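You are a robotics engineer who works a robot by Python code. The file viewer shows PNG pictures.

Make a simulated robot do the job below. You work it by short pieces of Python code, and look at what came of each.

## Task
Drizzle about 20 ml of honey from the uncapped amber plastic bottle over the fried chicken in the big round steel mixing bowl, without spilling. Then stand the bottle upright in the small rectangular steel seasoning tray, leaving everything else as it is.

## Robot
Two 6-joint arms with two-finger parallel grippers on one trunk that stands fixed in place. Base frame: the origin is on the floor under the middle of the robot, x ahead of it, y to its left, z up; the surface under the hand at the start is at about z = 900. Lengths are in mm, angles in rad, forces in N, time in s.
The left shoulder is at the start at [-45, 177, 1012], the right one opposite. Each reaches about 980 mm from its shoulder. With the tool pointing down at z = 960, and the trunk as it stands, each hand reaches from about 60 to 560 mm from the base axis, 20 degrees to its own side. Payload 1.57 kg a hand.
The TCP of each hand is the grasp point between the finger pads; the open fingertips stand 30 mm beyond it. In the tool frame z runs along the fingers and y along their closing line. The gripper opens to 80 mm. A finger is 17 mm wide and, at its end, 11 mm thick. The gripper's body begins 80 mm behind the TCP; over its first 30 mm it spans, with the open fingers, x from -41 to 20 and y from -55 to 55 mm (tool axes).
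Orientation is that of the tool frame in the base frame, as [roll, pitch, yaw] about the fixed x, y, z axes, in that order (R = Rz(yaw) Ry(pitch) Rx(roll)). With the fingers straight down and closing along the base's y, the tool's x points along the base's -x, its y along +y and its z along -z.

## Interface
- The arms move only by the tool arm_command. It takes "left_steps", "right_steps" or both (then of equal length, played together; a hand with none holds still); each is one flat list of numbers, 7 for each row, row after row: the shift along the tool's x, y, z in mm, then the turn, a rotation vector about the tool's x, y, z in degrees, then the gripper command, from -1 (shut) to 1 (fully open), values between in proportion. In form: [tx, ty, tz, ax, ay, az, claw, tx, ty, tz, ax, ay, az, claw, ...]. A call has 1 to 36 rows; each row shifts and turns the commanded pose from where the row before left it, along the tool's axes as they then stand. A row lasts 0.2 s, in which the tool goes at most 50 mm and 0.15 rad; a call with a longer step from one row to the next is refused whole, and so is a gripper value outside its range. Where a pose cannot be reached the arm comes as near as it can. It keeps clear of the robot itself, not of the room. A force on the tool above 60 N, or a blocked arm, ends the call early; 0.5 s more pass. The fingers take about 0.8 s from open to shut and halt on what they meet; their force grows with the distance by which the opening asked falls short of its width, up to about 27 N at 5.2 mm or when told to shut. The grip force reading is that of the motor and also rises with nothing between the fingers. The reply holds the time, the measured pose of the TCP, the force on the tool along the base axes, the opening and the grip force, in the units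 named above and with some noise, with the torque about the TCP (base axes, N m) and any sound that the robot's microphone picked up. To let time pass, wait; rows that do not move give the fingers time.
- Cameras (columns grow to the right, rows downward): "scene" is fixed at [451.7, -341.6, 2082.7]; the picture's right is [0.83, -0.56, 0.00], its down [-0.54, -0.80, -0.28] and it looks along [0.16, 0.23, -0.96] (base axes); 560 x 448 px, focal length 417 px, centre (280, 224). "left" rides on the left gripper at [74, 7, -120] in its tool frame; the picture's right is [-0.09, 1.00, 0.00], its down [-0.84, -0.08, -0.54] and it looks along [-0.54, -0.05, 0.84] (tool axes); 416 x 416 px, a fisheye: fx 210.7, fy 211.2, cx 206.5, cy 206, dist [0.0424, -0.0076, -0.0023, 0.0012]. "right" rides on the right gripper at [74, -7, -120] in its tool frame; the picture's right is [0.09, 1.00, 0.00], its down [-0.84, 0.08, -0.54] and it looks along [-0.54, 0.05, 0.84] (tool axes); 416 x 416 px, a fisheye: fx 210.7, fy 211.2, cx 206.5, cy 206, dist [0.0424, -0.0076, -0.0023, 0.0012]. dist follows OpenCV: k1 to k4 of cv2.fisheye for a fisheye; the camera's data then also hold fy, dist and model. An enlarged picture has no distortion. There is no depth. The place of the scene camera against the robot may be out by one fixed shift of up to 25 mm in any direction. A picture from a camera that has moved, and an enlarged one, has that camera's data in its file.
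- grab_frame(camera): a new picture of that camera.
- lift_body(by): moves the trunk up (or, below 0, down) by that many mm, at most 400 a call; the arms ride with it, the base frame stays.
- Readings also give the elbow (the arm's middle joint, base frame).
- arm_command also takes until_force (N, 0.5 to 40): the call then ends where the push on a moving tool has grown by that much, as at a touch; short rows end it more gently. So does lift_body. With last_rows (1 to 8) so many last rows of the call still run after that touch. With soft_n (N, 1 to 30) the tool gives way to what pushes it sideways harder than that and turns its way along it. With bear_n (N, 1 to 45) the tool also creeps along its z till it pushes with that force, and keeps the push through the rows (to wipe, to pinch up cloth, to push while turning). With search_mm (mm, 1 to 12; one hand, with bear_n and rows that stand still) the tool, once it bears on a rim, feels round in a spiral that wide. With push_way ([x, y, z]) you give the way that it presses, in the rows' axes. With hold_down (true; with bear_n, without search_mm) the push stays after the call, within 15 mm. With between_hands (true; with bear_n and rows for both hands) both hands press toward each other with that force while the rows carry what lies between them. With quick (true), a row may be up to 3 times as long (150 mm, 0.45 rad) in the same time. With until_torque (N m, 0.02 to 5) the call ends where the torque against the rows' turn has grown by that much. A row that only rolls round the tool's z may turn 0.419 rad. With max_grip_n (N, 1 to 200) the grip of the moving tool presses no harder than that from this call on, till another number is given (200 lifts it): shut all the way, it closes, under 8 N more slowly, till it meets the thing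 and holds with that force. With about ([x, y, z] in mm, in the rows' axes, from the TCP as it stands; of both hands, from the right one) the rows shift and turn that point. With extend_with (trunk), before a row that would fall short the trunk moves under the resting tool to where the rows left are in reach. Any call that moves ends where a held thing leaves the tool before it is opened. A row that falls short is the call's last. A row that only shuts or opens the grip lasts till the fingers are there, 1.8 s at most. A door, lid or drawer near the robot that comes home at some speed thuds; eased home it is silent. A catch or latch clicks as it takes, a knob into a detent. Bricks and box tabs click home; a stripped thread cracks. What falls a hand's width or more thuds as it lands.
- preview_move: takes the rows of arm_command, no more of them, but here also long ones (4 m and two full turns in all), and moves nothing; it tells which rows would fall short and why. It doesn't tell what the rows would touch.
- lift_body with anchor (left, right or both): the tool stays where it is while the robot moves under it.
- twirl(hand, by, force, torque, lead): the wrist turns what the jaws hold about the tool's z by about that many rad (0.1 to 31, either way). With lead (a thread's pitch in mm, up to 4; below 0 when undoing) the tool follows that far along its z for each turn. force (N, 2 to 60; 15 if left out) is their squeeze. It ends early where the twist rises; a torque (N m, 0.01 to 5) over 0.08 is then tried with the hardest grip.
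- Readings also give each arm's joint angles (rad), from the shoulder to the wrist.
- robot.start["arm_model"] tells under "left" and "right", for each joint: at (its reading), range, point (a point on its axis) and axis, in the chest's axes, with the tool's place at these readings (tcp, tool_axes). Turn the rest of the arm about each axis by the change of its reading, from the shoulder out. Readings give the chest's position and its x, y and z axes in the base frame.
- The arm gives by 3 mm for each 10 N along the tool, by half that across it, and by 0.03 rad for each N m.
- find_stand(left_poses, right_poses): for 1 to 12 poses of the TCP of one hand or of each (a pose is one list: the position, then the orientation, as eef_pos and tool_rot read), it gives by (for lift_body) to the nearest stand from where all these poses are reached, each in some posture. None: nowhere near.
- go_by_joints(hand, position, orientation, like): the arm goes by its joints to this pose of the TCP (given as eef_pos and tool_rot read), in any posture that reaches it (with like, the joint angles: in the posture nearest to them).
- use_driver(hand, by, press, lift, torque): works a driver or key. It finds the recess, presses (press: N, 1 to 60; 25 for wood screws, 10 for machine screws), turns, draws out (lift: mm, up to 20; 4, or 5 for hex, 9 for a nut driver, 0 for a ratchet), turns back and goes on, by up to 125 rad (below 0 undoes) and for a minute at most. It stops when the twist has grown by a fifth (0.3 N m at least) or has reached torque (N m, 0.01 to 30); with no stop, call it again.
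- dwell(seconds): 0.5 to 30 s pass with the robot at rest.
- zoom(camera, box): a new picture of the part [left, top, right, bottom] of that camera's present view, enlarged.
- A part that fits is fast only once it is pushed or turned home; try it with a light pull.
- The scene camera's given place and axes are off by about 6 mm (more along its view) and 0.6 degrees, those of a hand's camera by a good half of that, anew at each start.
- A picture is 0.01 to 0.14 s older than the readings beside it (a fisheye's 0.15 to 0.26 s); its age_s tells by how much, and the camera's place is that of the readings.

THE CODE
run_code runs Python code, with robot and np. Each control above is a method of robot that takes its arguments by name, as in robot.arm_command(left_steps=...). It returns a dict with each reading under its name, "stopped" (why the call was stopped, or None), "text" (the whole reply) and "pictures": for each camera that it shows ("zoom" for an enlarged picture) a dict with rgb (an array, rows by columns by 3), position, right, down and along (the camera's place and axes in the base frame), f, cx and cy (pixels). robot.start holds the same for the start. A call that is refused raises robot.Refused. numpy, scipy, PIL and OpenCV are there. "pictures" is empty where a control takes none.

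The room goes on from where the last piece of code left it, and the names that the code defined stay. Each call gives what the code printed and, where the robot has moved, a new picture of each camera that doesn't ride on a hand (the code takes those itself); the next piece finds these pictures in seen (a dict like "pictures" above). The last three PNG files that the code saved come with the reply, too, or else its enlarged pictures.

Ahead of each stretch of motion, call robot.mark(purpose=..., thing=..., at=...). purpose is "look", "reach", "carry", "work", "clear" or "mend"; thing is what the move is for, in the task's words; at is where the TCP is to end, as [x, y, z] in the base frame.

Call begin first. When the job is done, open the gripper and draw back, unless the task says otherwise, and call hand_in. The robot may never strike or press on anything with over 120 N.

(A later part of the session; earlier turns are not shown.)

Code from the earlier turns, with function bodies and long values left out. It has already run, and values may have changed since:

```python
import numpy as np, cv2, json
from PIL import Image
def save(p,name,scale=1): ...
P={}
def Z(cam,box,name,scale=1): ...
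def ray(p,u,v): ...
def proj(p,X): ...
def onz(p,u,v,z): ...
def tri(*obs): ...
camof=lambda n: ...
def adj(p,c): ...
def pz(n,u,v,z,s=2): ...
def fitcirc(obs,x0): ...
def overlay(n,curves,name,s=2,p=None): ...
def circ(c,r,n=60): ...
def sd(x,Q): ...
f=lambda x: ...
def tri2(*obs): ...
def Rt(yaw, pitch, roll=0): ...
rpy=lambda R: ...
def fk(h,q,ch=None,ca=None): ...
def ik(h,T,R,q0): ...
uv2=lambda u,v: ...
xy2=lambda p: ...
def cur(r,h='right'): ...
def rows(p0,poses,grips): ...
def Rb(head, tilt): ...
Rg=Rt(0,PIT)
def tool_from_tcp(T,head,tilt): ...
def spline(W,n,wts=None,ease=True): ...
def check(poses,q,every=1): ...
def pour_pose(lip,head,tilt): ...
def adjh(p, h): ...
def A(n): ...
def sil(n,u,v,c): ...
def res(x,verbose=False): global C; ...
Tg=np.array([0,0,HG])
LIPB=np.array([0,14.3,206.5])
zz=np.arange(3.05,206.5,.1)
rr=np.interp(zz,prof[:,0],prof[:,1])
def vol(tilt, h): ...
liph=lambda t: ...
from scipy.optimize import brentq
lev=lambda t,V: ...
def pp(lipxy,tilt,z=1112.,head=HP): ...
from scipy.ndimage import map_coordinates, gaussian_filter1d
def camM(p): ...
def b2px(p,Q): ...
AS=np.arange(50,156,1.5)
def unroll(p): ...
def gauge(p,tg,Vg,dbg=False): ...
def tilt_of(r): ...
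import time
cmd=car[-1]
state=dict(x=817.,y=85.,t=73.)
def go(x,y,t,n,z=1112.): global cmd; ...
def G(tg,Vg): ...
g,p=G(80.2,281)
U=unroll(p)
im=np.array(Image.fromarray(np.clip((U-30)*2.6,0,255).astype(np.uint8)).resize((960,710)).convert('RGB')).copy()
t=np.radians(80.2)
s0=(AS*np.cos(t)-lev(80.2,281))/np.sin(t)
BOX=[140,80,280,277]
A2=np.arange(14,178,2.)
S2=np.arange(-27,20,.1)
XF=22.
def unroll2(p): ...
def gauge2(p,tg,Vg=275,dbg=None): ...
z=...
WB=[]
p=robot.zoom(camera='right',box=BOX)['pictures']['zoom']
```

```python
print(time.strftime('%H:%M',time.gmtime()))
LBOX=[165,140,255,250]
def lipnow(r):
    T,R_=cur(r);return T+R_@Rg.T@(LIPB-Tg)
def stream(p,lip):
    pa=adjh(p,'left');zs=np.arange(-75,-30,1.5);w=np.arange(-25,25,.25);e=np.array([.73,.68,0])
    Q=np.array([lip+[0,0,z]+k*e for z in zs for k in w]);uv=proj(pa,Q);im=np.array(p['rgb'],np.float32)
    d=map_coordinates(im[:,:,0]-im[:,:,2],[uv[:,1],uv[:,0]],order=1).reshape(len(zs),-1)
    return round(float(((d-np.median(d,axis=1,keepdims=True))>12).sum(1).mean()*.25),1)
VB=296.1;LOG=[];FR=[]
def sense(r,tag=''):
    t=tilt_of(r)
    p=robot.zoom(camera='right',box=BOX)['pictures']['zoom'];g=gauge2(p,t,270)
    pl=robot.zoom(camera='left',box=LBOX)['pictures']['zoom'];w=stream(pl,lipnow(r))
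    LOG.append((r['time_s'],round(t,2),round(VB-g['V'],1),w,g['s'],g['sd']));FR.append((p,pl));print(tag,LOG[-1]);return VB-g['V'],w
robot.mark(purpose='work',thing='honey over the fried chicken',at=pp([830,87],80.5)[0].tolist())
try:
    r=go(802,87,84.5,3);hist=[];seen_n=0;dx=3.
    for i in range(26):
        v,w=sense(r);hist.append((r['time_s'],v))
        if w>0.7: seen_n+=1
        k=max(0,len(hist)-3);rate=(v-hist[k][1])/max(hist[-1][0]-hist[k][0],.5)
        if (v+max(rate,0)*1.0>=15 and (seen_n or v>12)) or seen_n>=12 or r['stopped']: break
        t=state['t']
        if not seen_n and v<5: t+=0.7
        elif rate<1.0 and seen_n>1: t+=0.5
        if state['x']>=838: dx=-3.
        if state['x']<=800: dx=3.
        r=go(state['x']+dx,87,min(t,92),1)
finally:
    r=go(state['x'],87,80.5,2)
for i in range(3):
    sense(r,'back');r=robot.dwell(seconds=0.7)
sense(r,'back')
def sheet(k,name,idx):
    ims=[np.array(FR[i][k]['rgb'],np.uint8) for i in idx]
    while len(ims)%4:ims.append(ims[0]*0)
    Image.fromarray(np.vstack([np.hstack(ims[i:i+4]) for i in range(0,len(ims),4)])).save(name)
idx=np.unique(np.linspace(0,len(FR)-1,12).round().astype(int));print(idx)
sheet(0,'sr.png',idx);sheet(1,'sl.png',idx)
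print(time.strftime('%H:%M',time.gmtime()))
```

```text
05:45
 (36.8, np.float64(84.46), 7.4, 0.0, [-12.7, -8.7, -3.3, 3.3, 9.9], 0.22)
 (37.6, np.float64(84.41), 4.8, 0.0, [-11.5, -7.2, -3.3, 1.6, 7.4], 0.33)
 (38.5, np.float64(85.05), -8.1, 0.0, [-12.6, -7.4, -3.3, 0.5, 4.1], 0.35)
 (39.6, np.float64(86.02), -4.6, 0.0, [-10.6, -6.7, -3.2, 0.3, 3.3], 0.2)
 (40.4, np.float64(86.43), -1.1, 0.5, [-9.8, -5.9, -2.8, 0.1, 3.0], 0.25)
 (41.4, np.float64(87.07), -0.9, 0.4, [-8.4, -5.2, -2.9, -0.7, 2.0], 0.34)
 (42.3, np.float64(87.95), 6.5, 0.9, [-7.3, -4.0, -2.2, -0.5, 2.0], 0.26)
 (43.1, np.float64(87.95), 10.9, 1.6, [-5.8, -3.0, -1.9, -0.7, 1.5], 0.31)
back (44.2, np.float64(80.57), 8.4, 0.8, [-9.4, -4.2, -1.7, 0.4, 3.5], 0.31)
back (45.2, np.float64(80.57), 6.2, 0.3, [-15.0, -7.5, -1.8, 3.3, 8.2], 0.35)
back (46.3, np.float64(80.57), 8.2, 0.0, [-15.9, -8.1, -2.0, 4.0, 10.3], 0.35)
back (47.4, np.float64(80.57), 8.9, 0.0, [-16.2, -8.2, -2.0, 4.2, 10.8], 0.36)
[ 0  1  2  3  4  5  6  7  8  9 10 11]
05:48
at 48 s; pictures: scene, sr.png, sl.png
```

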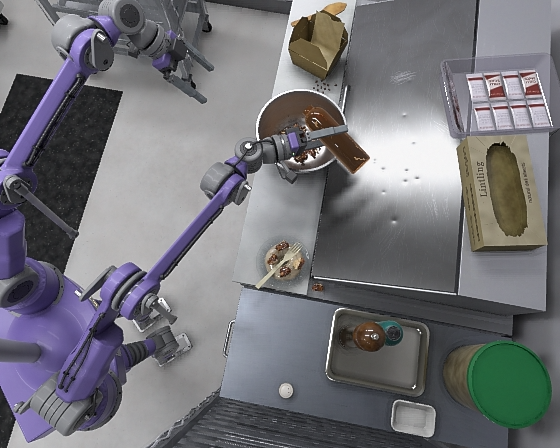

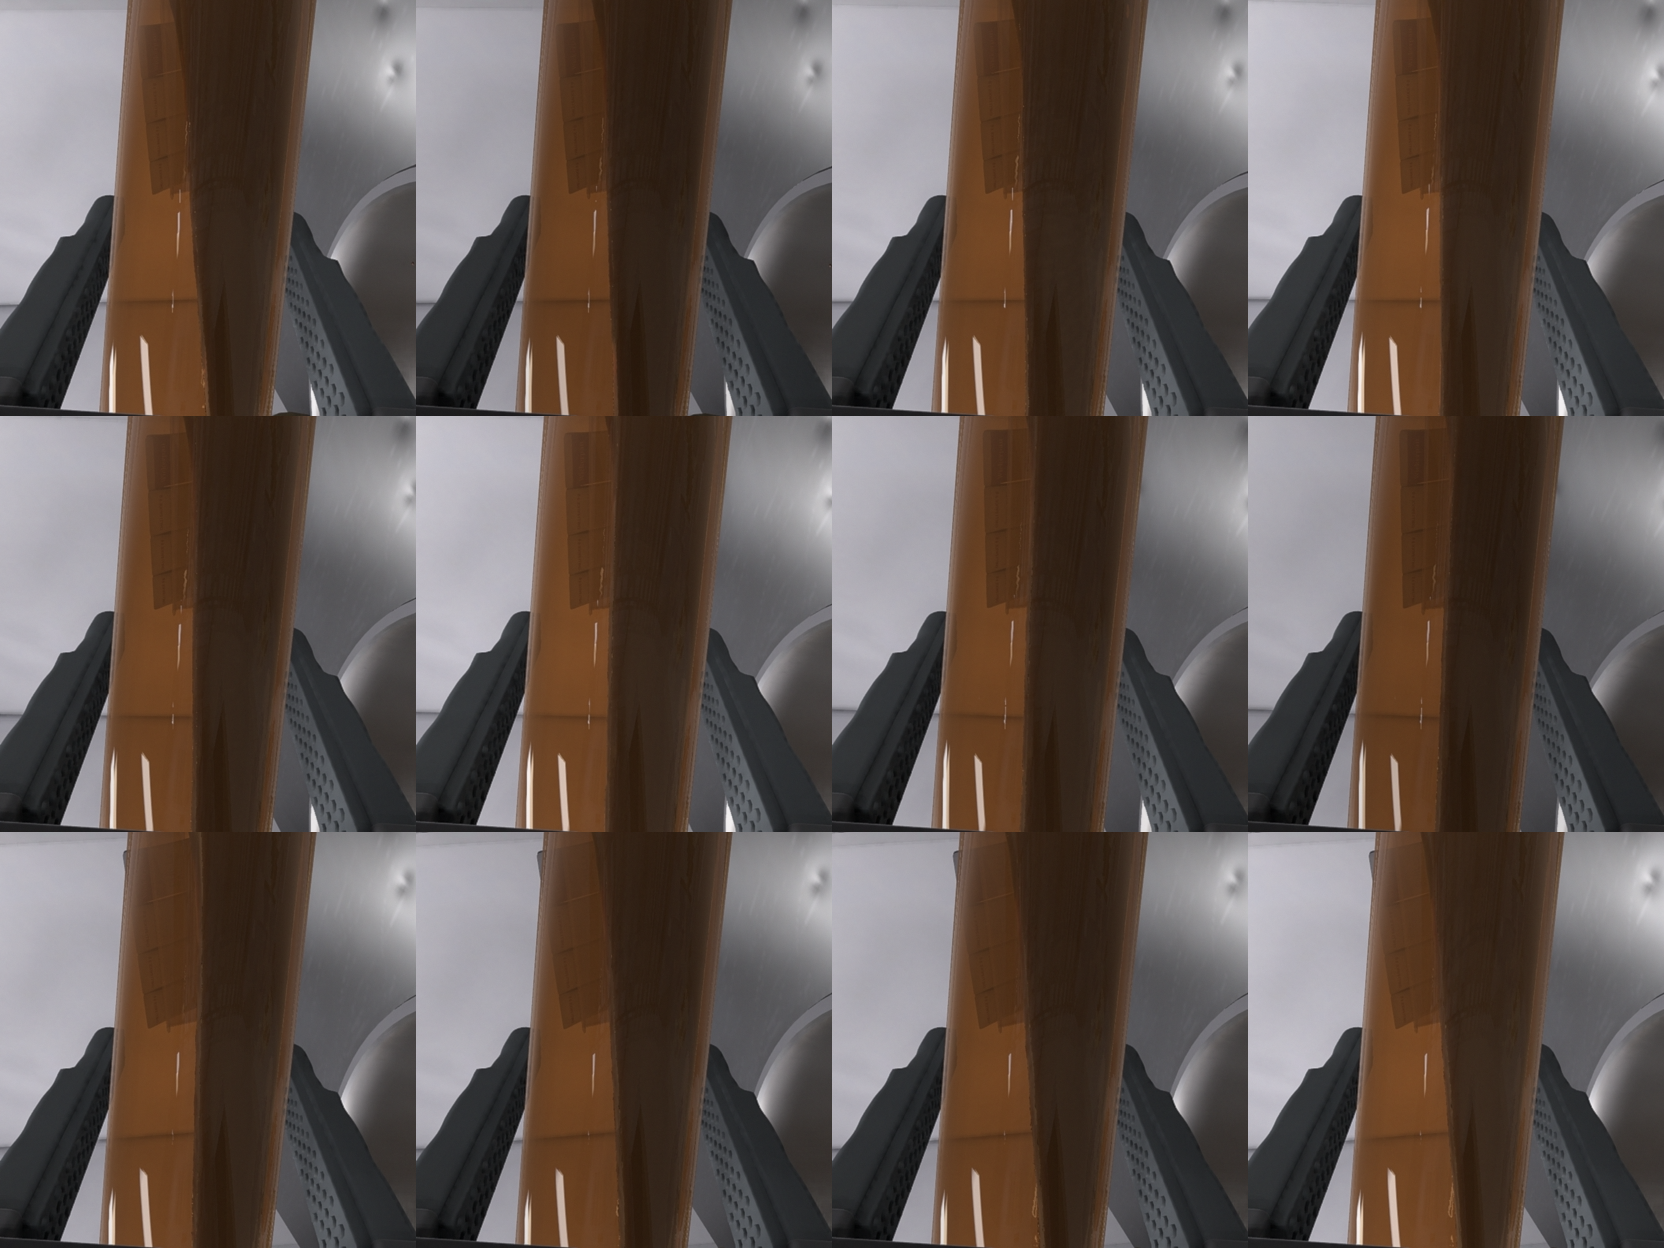

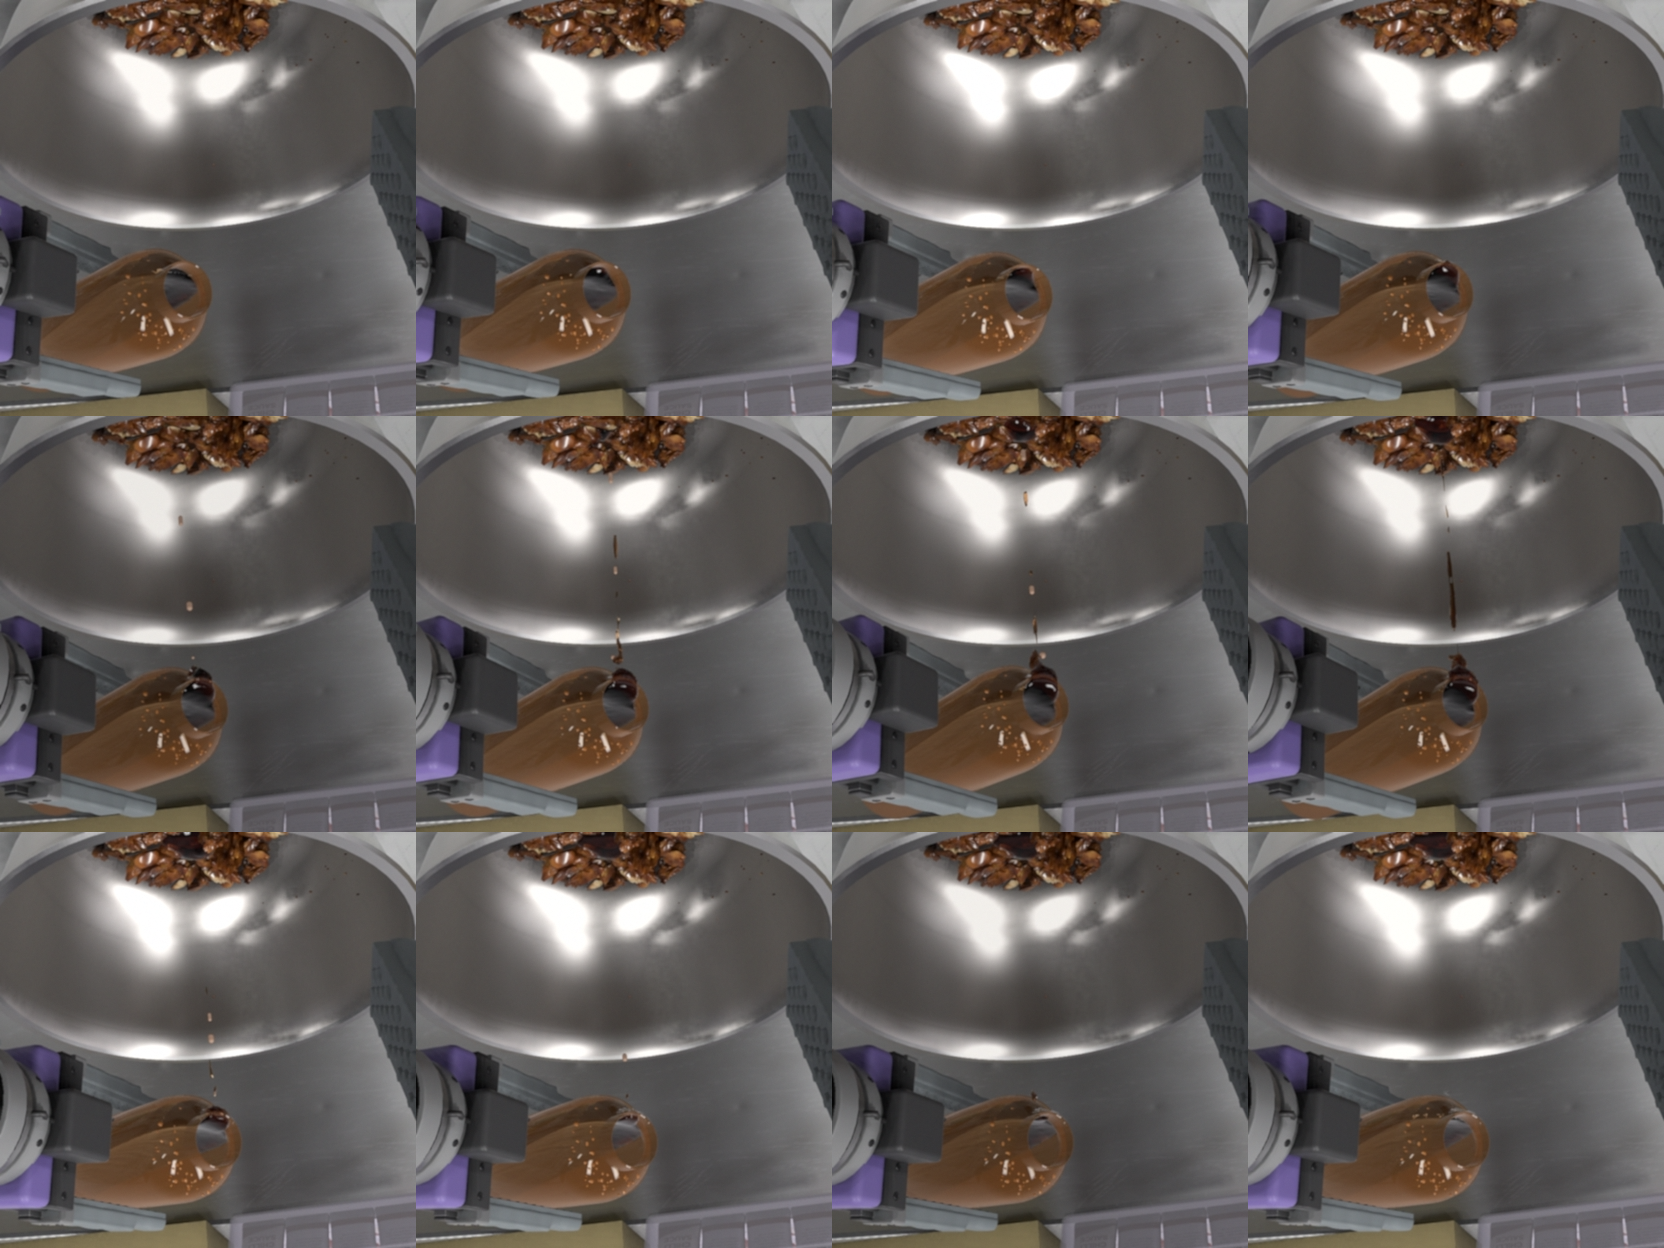

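```python
for i in range(3):
    p=robot.zoom(camera='right',box=BOX)['pictures']['zoom'];g=gauge2(p,80.5,270,dbg='u.png');print(round(VB-g['V'],1),g)
P['zr6']=p
_=Z('scene',[270,115,330,175],'zs6',2)
_=Z('right',[350,180,416,330],'zr6b',2)
```

```text
8.8 {'V': 287.3, 's': [-16.2, -8.3, -1.9, 4.3, 10.7], 'sd': 0.34, 'q': 0.0224}
9.1 {'V': 287.0, 's': [-16.1, -8.2, -2.0, 4.2, 10.8], 'sd': 0.36, 'q': 0.0224}
8.5 {'V': 287.6, 's': [-16.2, -8.3, -2.0, 4.3, 10.6], 'sd': 0.37, 'q': 0.0223}
zs6 (448, 560, 3) {'position': array([ 451.7, -341.6, 2082.7]), 'right': array([ 0.8295, -0.5585,  0.    ]), 'down': array([-0.5362, -0.7963, -0.28  ]), 'along': array([ 0.1564,  0.2323, -0.96  ]), 'f': 3116.7, 'cx': 130.7, 'cy': 813.9, 'age_s': 0.073}
zr6b (416, 416, 3) {'position': array([ 704.2,  -40.1, 1117.6]), 'right': array([-0.0568,  0.0747, -0.9956]), 'down': array([-0.2574,  0.9624,  0.0869]), 'along': array([ 0.9646,  0.2612, -0.0354]), 'f': 344.7, 'cx': -229.2, 'cy': 61.6, 'age_s': 0.205}
at 48 s; pictures: u.png, zs6.png, zr6b.png
```

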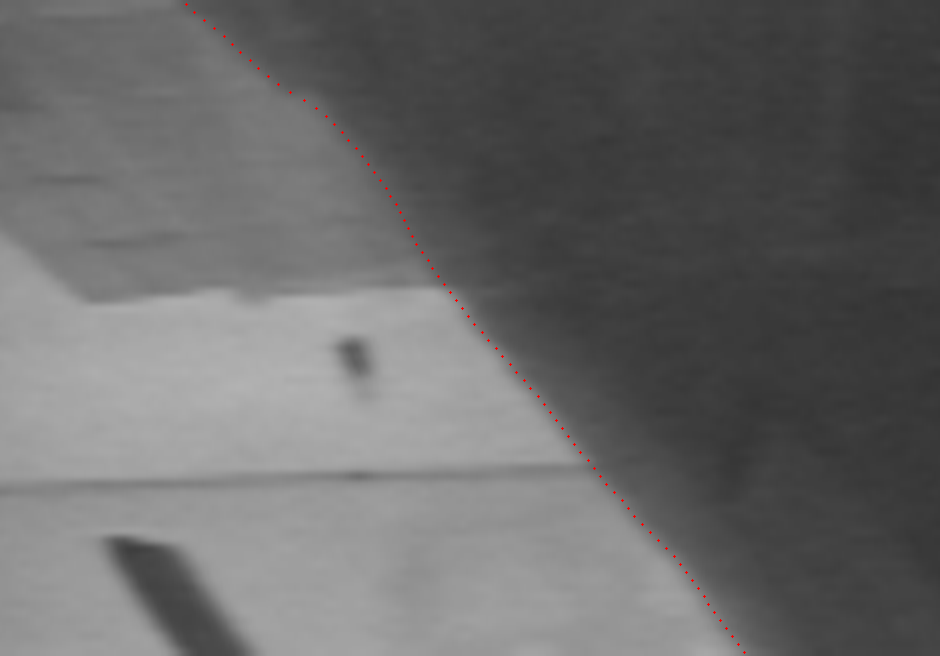

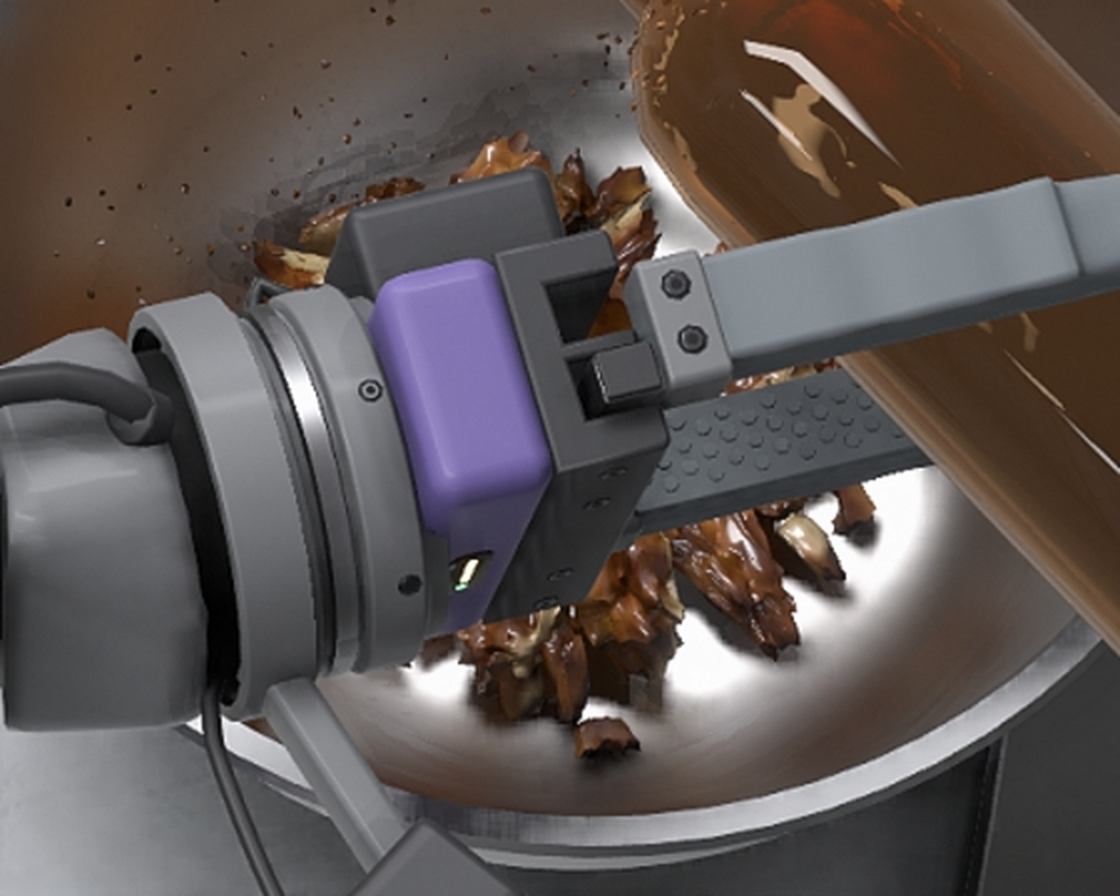

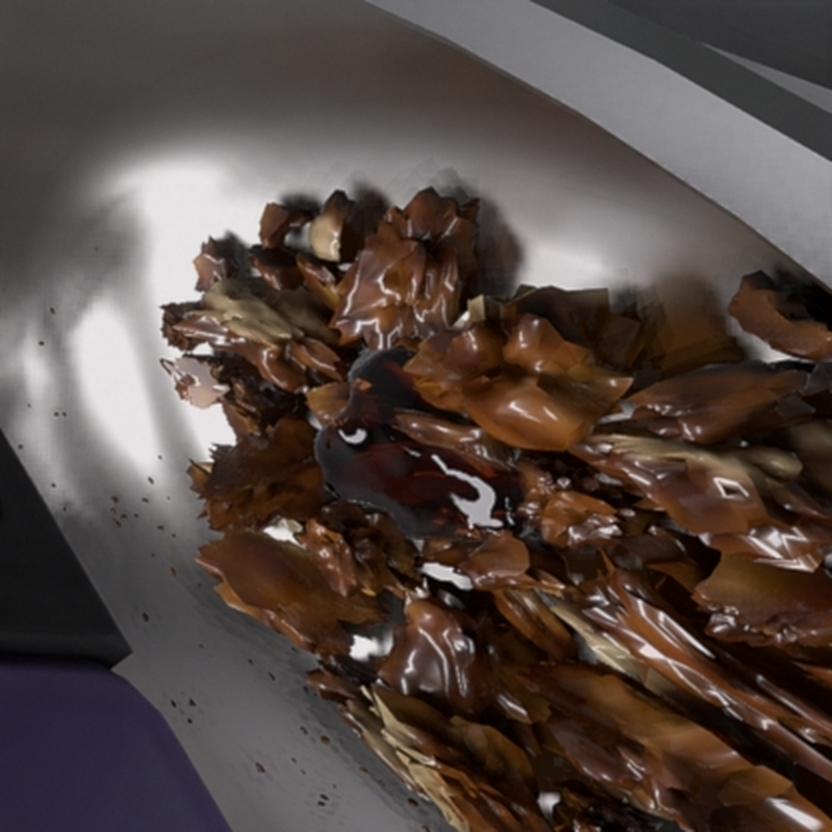

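```python
robot.mark(purpose='work',thing='honey over the fried chicken',at=pp([state['x'],87],73)[0].tolist())
r=go(state['x'],87,73,3)
r=robot.dwell(seconds=1.5)
print(r['time_s'],tilt_of(r))
p=robot.zoom(camera='right',box=[140,90,280,275])['pictures']['zoom'];print(gauge(p,73,270),gauge2(p,73,270));save(p,'g.png',2)
```

```text
50.1 73.06490626061141
{'V': 295.2, 'tilt': np.float64(72.86), 'head': np.float64(-14.95), 's100': np.float64(-2.89), 'sd': np.float64(0.2), 'q': np.float64(0.0232)} {'V': 283.9, 's': [-25.7, -13.2, -0.9, 10.4, 18.9], 'sd': 0.31, 'q': 0.021}
at 50 s; pictures: scene, g.png
```

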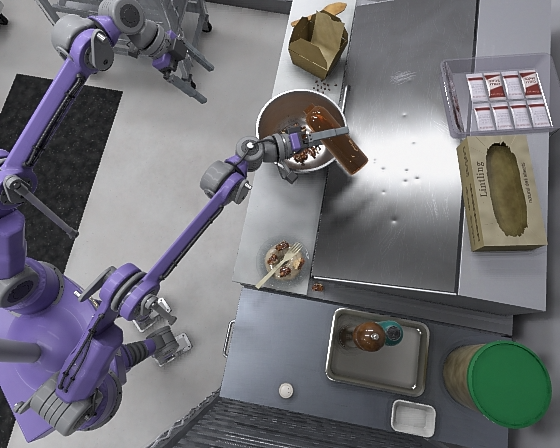

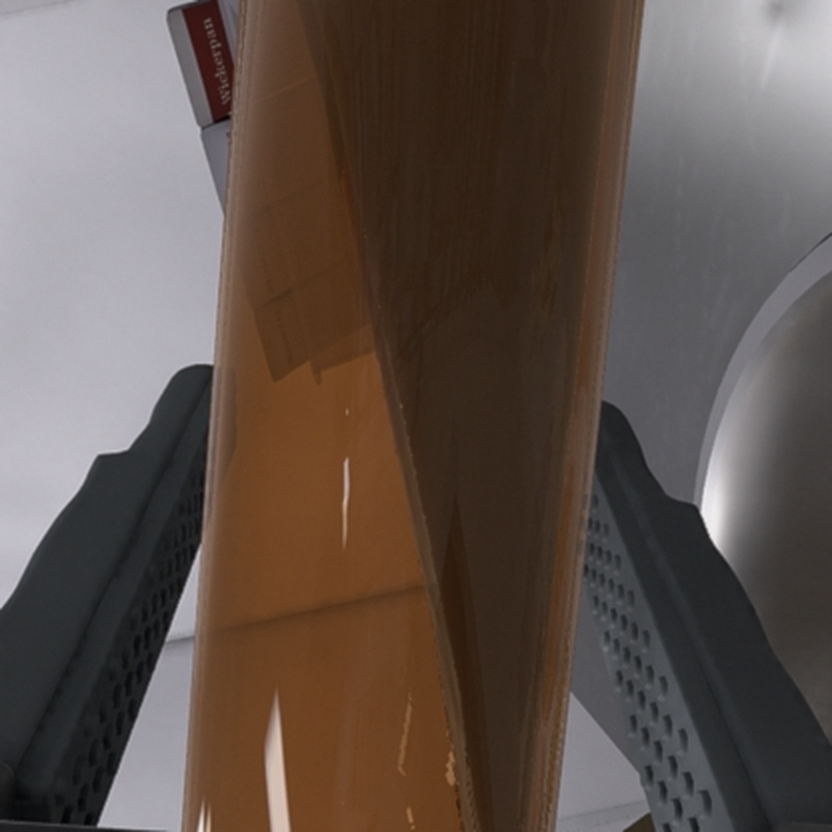

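```python
for i in range(2):
    p=robot.zoom(camera='right',box=BOX)['pictures']['zoom'];print(gauge(p,73,270),gauge2(p,73,270))
save(p,'g.png',2)
pool=np.array([pz('zr6b',u,v,922)[:2] for u,v in[(315,450),(330,420),(352,400),(352,365),(380,349),(412,353),(415,400),(470,445),(520,475),(520,525),(430,541),(385,510),(335,490)]])
print(pool.round(),cv2.contourArea(pool.astype(np.float32)))
_=Z('left',[185,132,230,165],'zl7',2)
_=Z('right',[370,205,416,290],'zr7b',2)
```

```text
{'V': 273.4, 'tilt': np.float64(73.04), 'head': np.float64(-17.05), 's100': np.float64(-0.36), 'sd': np.float64(0.05), 'q': np.float64(0.0653)} {'V': 255.8, 's': [-22.0, -9.4, 2.9, 13.1, 19.1], 'sd': 0.65, 'q': 0.0245}
{'V': 273.4, 'tilt': np.float64(73.04), 'head': np.float64(-17.05), 's100': np.float64(-0.36), 'sd': np.float64(0.05), 'q': np.float64(0.0654)} {'V': 256.1, 's': [-22.1, -9.3, 2.9, 13.0, 19.0], 'sd': 0.65, 'q': 0.0244}
[[843. 101.]
 [841.  91.]
 [838.  83.]
 [840.  74.]
 [836.  67.]
 [830.  64.]
 [828.  75.]
 [818.  79.]
 [810.  79.]
 [808.  90.]
 [819. 105.]
 [827. 105.]
 [837. 108.]] 927.4062171201222
zl7 (416, 416, 3) {'position': array([ 539.6,  356.8, 1258.4]), 'right': array([0.7323, 0.679 , 0.053 ]), 'down': array([ 0.2239, -0.3135,  0.9229]), 'along': array([ 0.6431, -0.6639, -0.3816]), 'f': 1551.9, 'cx': 199.9, 'cy': 643.7, 'age_s': 0.193}
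zr7b (416, 416, 3) {'position': array([ 703.2,  -41.6, 1116. ]), 'right': array([-0.08  ,  0.2029, -0.9759]), 'down': array([-0.2529,  0.9429,  0.2168]), 'along': array([ 0.9641,  0.2642, -0.0242]), 'f': 658.2, 'cx': -618.5, 'cy': 4.5, 'age_s': 0.217}
at 51 s; pictures: g.png, zl7.png, zr7b.png
```

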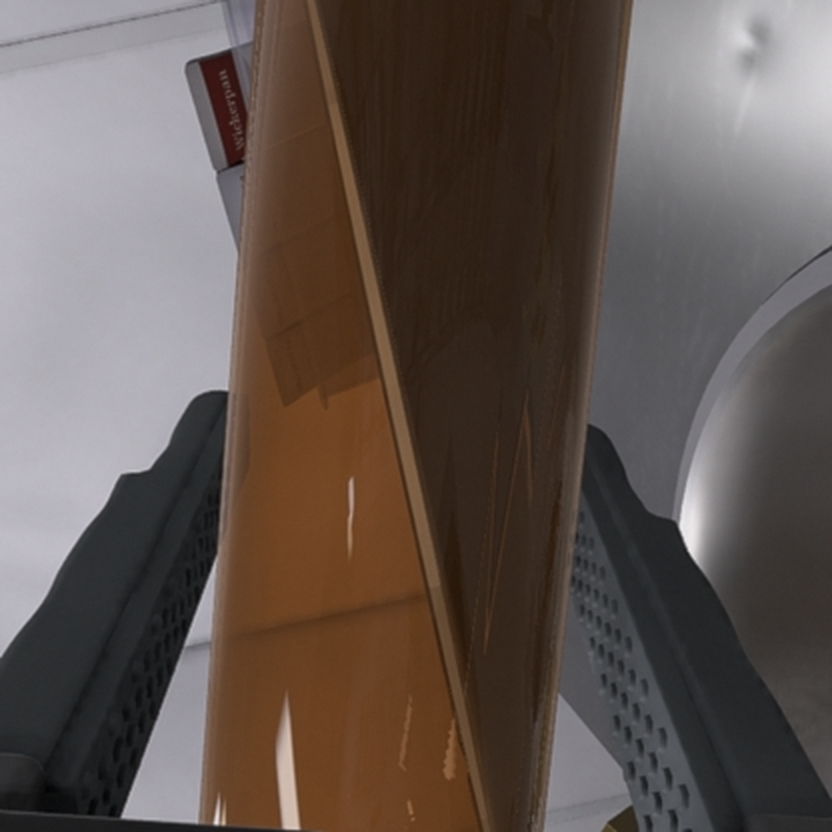

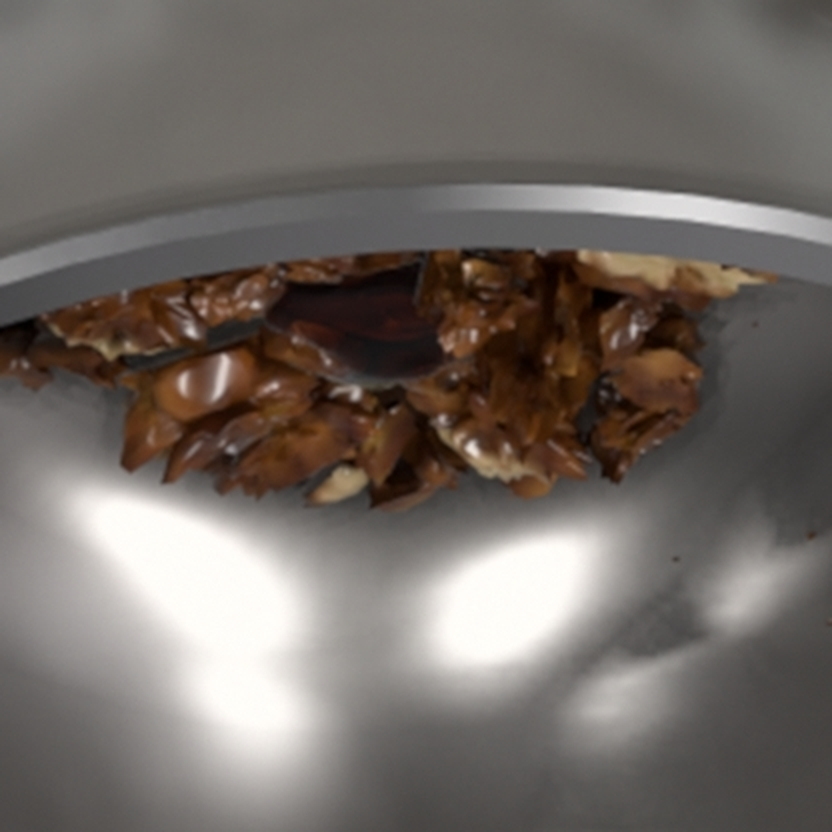

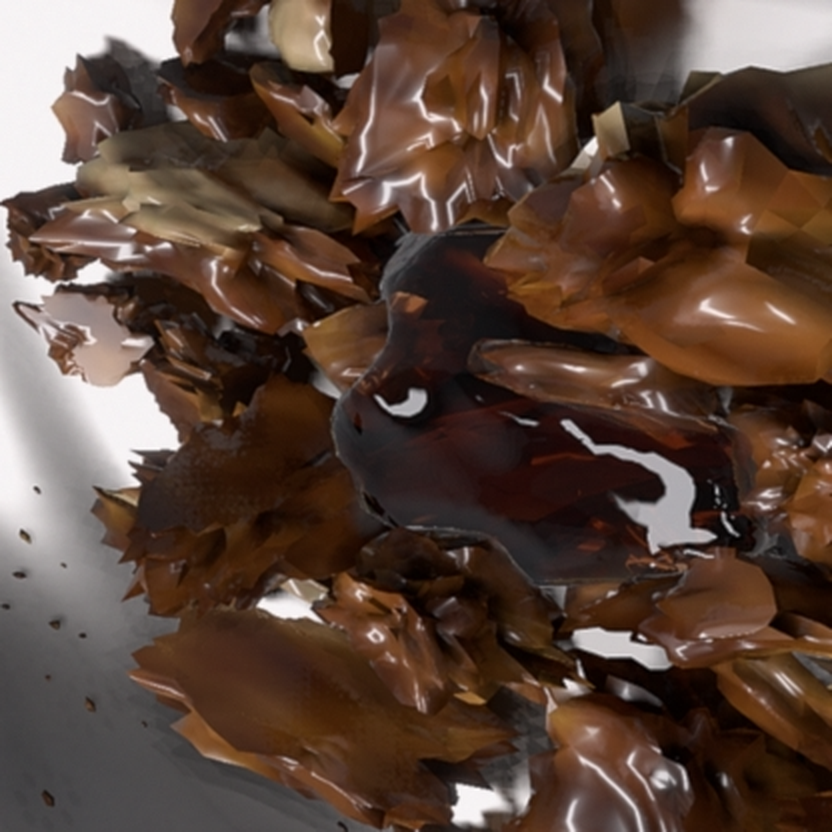

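```python
def walls(p):
    a,s=np.meshgrid(np.array([70,90,150,160.]),np.arange(-36,36,.05),indexing='ij');Q=np.c_[np.full(a.size,-7.),s.ravel(),a.ravel()]
    uv=b2px(p,Q);im=np.array(p['rgb'],np.float32);U=map_coordinates(im[:,:,2],[uv[:,1],uv[:,0]],order=1).reshape(a.shape)
    D=gaussian_filter1d(U,4,axis=1,order=1);n=D.shape[1]
    return s[0][D[:,:n//5].argmin(1)].round(2),s[0][4*n//5+D[:,4*n//5:].argmax(1)].round(2)
p=robot.zoom(camera='right',box=[140,90,280,275])['pictures']['zoom'];print(gauge(p,73,270));print(walls(P['zr3']),walls(p))
def sim(tt,th,Vs,k,tau,n,h0):
    t=np.arange(tt[0],tt[-1]+3,.02);a=np.interp(t,tt,th);af=a[0];V=Vs;out=[]
    for ai in a:
        af+=(ai-af)*.02/tau
        h=1.88*(af-81.85)+.094*(V-275);Q=k*max(h-h0,0)**n;V-=Q*.02;out.append((h,Q))
    return Vs-V,t,np.array(out)
t1=[35,36.1,36.75,38.2,38.45,39.3,39.55,40.1,40.35,41.1,41.35,42.0,42.25,43.7,44.15]
a1=[80.2,80.2,84.45,84.45,85.05,85.05,86.02,86.02,86.43,86.43,87.07,87.07,87.95,87.95,80.57]
def prof2(nh): return [77,81,84.5,86.5,87.3,87.7,87.9,88.0]+list(np.linspace(88.05,88.45,nh))+[84,78,74,73]
for tau,n,h0 in[(.7,1,7),(.7,2,6),(.7,3,4),(1.2,1,6.5),(1.2,2,5.5),(1.2,3,3.5),(.7,4,0)]:
    k=brentq(lambda k:sim(t1,a1,275,k,tau,n,h0)[0]-7.6,1e-6,50);_,t,o=sim(t1,a1,275,k,tau,n,h0)
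    print(tau,n,h0,np.interp([39.6,40.4,41.4,42.3,43.1,44.2],t,o[:,1]).round(1),[round(sim(np.arange(len(prof2(nh))+1)*.2,[73]+prof2(nh),267.4,k,tau,n,h0)[0],1) for nh in(20,24,28)])
```

```text
{'V': 273.5, 'tilt': np.float64(73.04), 'head': np.float64(-17.04), 's100': np.float64(-0.37), 'sd': np.float64(0.04), 'q': np.float64(0.0666)}
(array([-31.  , -30.85, -30.9 , -30.9 ]), array([30.25, 26.8 , 30.15, 30.05])) (array([-30.85, -30.85, -30.9 , -30.9 ]), array([29.2 , 29.2 , 30.15, 30.05]))
0.7 1 7 [0.  0.4 1.4 2.3 3.1 0. ] [np.float64(10.9), np.float64(13.1), np.float64(15.2)]
0.7 2 6 [0.  0.4 1.1 2.2 3.4 0. ] [np.float64(11.5), np.float64(13.7), np.float64(15.8)]
0.7 3 4 [0.1 0.5 1.1 2.1 3.3 0.1] [np.float64(11.2), np.float64(13.4), np.float64(15.4)]
1.2 1 6.5 [0.  0.2 1.2 2.2 3.1 0.8] [np.float64(8.5), np.float64(11.1), np.float64(13.7)]
1.2 2 5.5 [0.  0.2 1.  2.1 3.3 0.6] [np.float64(9.0), np.float64(11.9), np.float64(14.6)]
1.2 3 3.5 [0.1 0.4 1.  2.  3.2 0.7] [np.float64(8.8), np.float64(11.6), np.float64(14.3)]
0.7 4 0 [0.3 0.7 1.2 2.  2.8 0.3] [np.float64(10.2), np.float64(12.3), np.float64(14.2)]
at 51 s; pictures: 151_zoom.png
```

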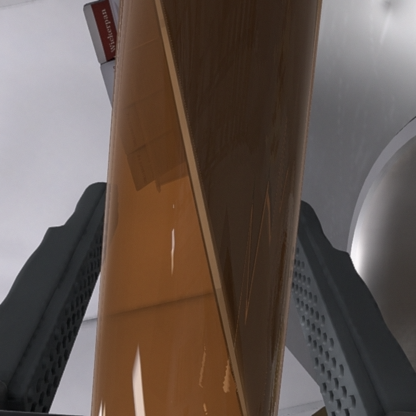

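```python
th=prof2(24);n=len(th);print(n)
cx,cy=816.,86.
ang=np.radians(np.r_[np.full(7,30.),30+190*spline([[0],[1]],26)[:,0],np.full(3,220.)])
xy=np.c_[cx+26*np.cos(ang),cy+24*np.sin(ang)]
xy[:7]=spline([[state['x'],87],xy[7]],7)
ps=[pp(q_,t) for q_,t in zip(xy,th)]
pv=robot.preview_move(right_steps=rows(cmd,ps,-1));print(pv['text'])
if 'every row' in pv['text']:
    robot.mark(purpose='work',thing='honey over the fried chicken',at=ps[-1][0].tolist())
    r=robot.arm_command(right_steps=rows(cmd,ps,-1));cmd=ps[-1];state.update(x=xy[-1,0],y=xy[-1,1],t=73.)
    print(r['time_s'],r['stopped'],r['right_eef_pos'],tilt_of(r))
    FR=[];sense(r)
    r=robot.dwell(seconds=1.5);sense(r)
    r=robot.dwell(seconds=1.0);sense(r)
    print(gauge(FR[-1][0],73,262))
    Image.fromarray(np.hstack([np.array(f[1]['rgb'],np.uint8) for f in FR])).save('sl.png')
    save(FR[-1][0],'g.png',2)
    _=Z('right',[350,180,416,330],'zr8b',2)
```

```text
36
every row is in reach
58.8 None [811.6, -24.9, 1111.7] 73.1149888617531
 (58.8, np.float64(73.11), 19.9, 0.3, [-16.4, -5.2, 0.2, 4.3, 10.1], 0.47)
 (60.7, np.float64(73.11), 24.7, 0.6, [-23.3, -10.6, 0.6, 10.7, 18.8], 0.28)
 (62.1, np.float64(73.11), 25.3, 0.0, [-24.0, -11.5, 0.2, 11.4, 21.3], 0.36)
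{'V': 266.6, 'tilt': np.float64(74.06), 'head': np.float64(-15.8), 's100': np.float64(0.32), 'sd': np.float64(0.16), 'q': np.float64(0.0268)}
zr8b (416, 416, 3) {'position': array([ 674.5,  -57.2, 1116.5]), 'right': array([-0.0813,  0.2018, -0.9761]), 'down': array([-0.2503,  0.9438,  0.2159]), 'along': array([ 0.9648,  0.2618, -0.0263]), 'f': 344.7, 'cx': -229.2, 'cy': 61.6, 'age_s': 0.236}
at 62 s; pictures: scene, sl.png, g.png, zr8b.png
```

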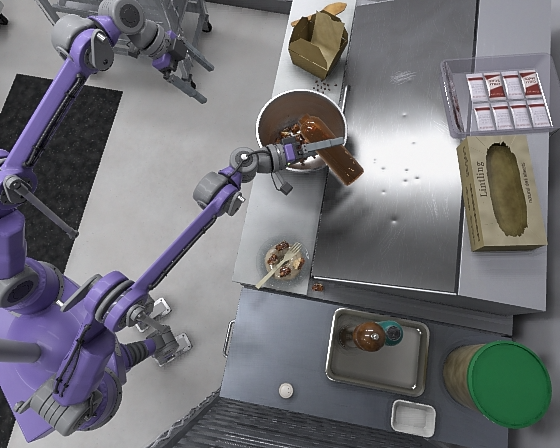

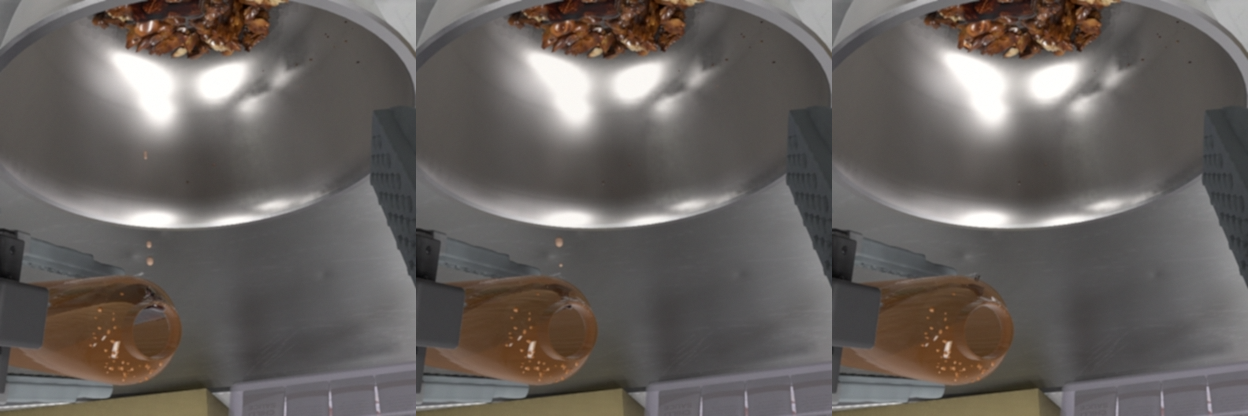

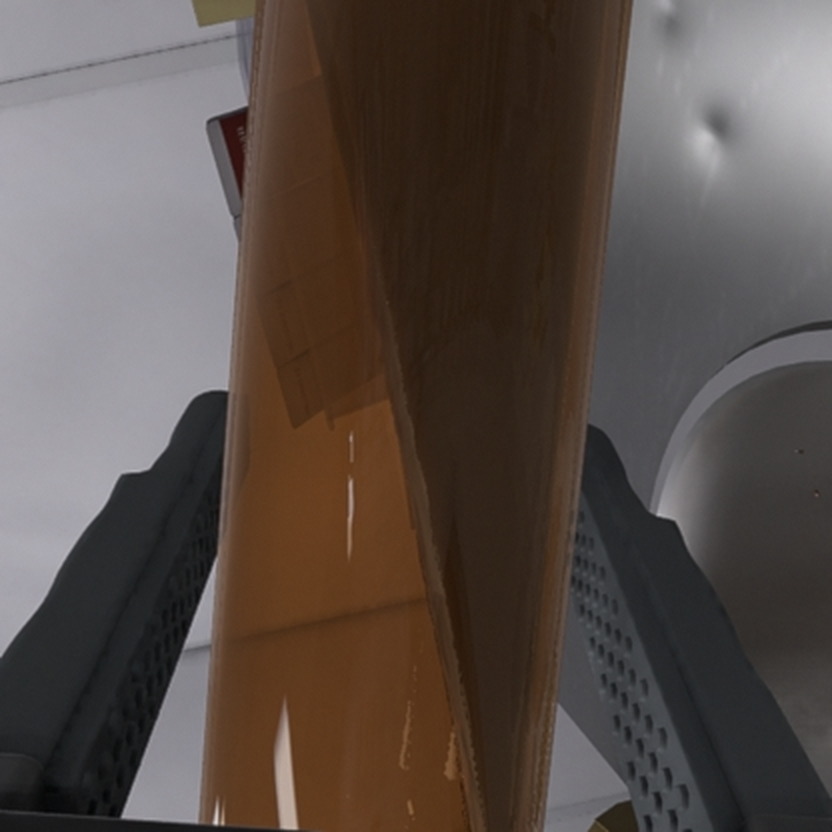

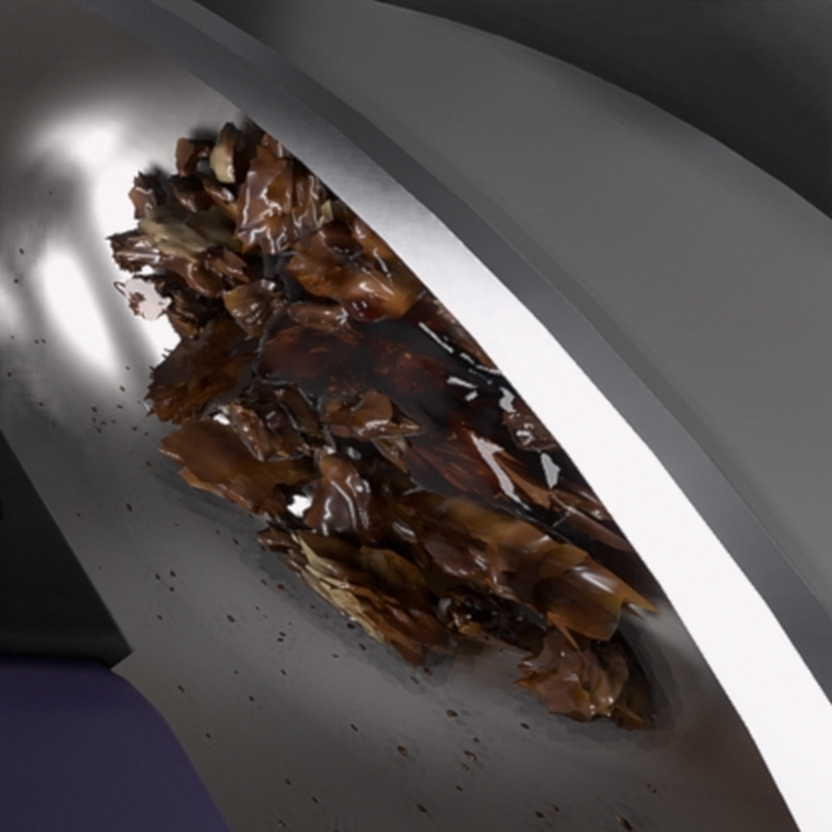

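```python
for i in range(2):
    p=robot.zoom(camera='right',box=[140,90,280,275])['pictures']['zoom'];g=gauge(p,73,262);print(round(281-g['V'],1),g)
save(p,'g.png',2)
_=Z('left',[175,190,225,240],'zl8m',2)
_=Z('scene',[30,130,290,448],'zs8',2)
```

```text
14.2 {'V': 266.8, 'tilt': np.float64(74.06), 'head': np.float64(-15.79), 's100': np.float64(0.31), 'sd': np.float64(0.16), 'q': np.float64(0.0266)}
14.2 {'V': 266.8, 'tilt': np.float64(74.05), 'head': np.float64(-15.81), 's100': np.float64(0.3), 'sd': np.float64(0.16), 'q': np.float64(0.0268)}
zl8m (416, 416, 3) {'position': array([ 539.6,  356.7, 1258.4]), 'right': array([0.7322, 0.679 , 0.053 ]), 'down': array([ 0.2239, -0.3135,  0.9229]), 'along': array([ 0.6432, -0.6639, -0.3815]), 'f': 1551.9, 'cx': 256.8, 'cy': 140.3, 'age_s': 0.212}
zs8 (448, 560, 3) {'position': array([ 451.7, -341.6, 2082.7]), 'right': array([ 0.8295, -0.5585,  0.    ]), 'down': array([-0.5362, -0.7963, -0.28  ]), 'along': array([ 0.1564,  0.2323, -0.96  ]), 'f': 588.1, 'cx': 394.5, 'cy': 132.4, 'age_s': 0.07}
at 62 s; pictures: g.png, zl8m.png, zs8.png
```

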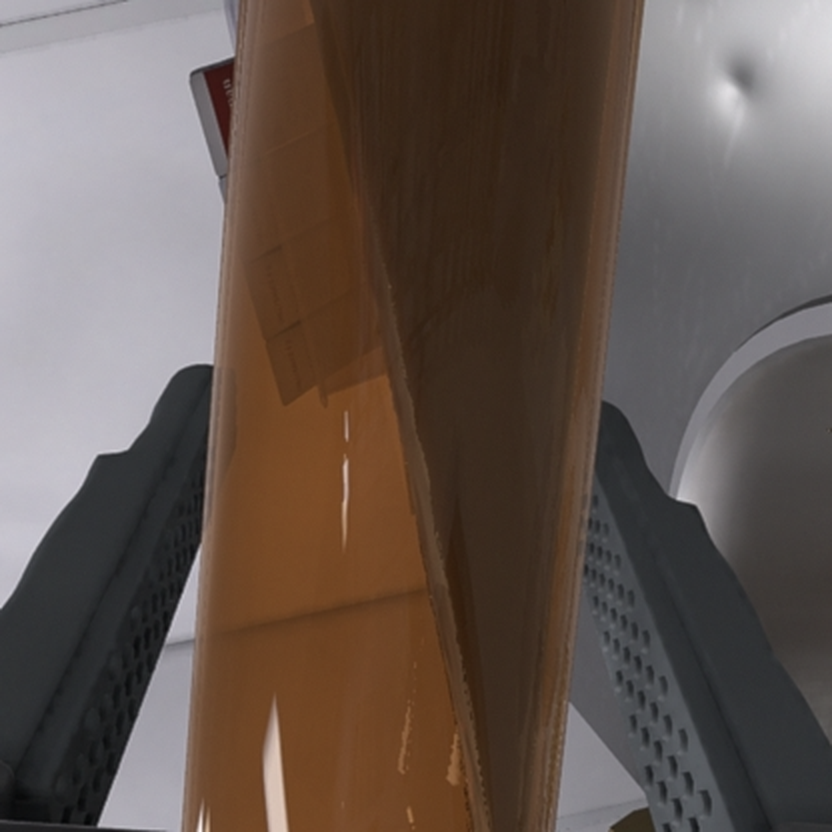

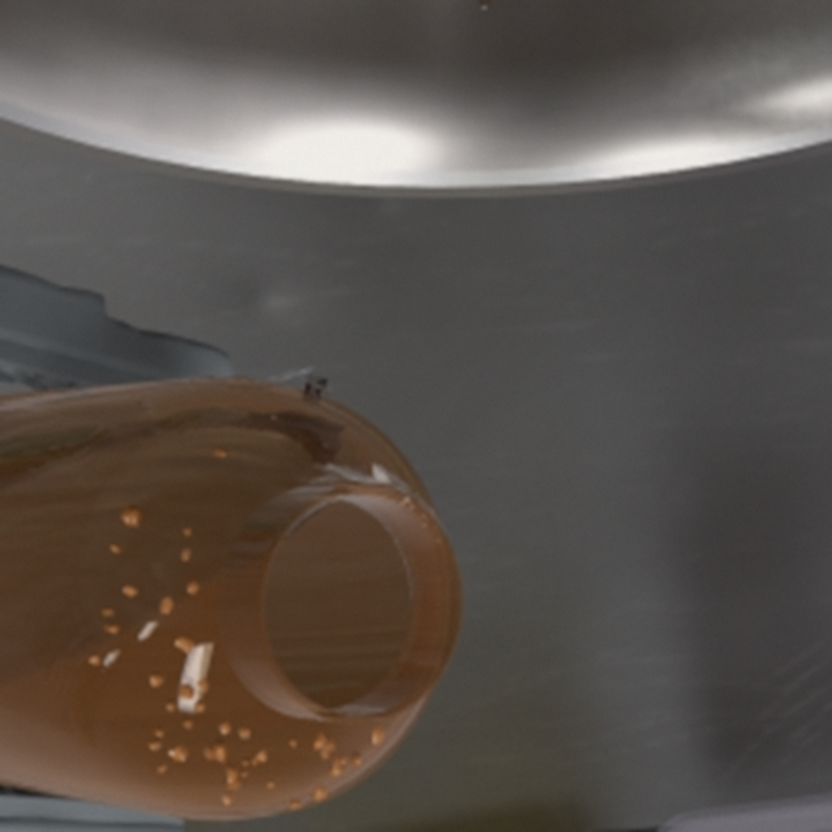

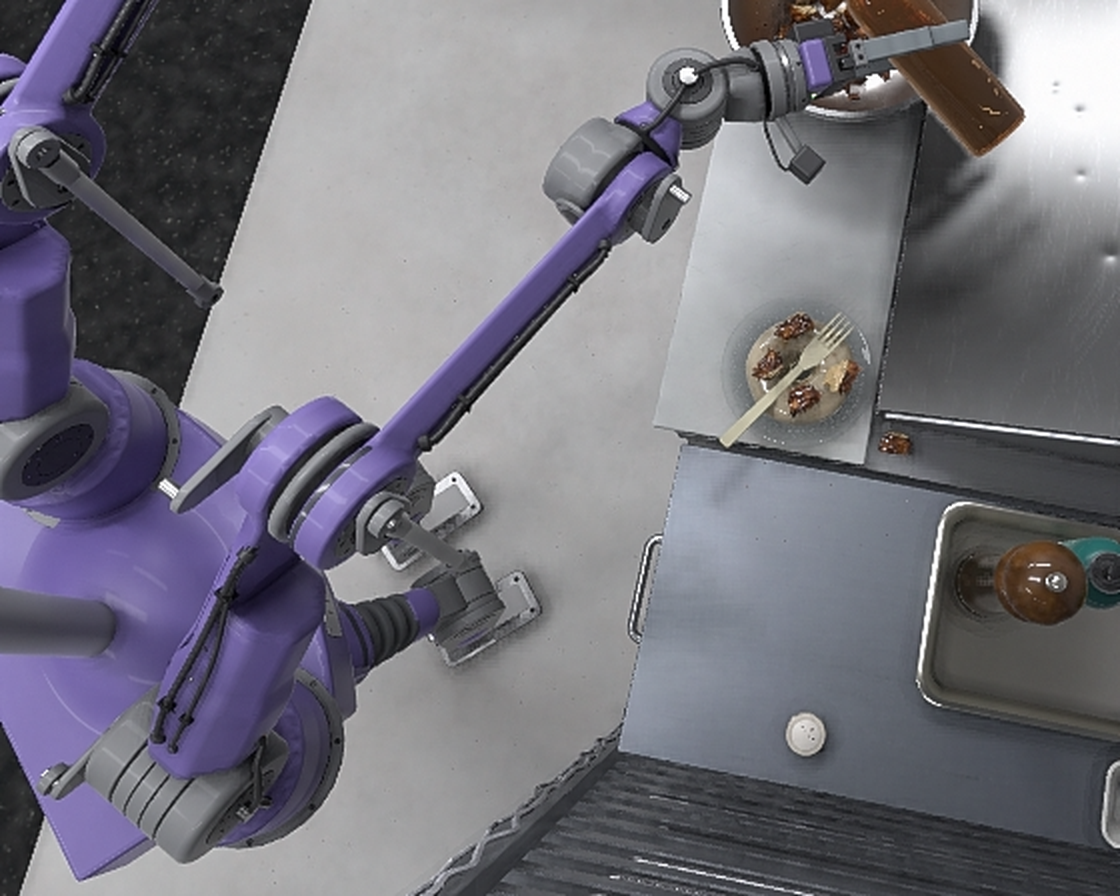

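```python
for i in range(3):
    r=robot.dwell(seconds=1.5)
    p=robot.zoom(camera='right',box=[140,90,280,275])['pictures']['zoom'];g=gauge(p,73,262);print(r['time_s'],round(281-g['V'],1),g)
    if g['q']>0.05:break
save(p,'g.png',2)
_=Z('left',[175,190,225,240],'zl8m',2)
```

```text
63.8 14.2 {'V': 266.8, 'tilt': np.float64(74.04), 'head': np.float64(-15.82), 's100': np.float64(0.3), 'sd': np.float64(0.16), 'q': np.float64(0.0264)}
65.3 14.3 {'V': 266.7, 'tilt': np.float64(74.07), 'head': np.float64(-15.78), 's100': np.float64(0.32), 'sd': np.float64(0.17), 'q': np.float64(0.0268)}
66.8 14.2 {'V': 266.8, 'tilt': np.float64(74.06), 'head': np.float64(-15.8), 's100': np.float64(0.31), 'sd': np.float64(0.16), 'q': np.float64(0.0273)}
zl8m (416, 416, 3) {'position': array([ 539.6,  356.7, 1258.4]), 'right': array([0.7322, 0.679 , 0.053 ]), 'down': array([ 0.2239, -0.3135,  0.9229]), 'along': array([ 0.6432, -0.6639, -0.3815]), 'f': 1551.9, 'cx': 256.8, 'cy': 140.3, 'age_s': 0.19}
at 67 s; pictures: scene, g.png, zl8m.png
```

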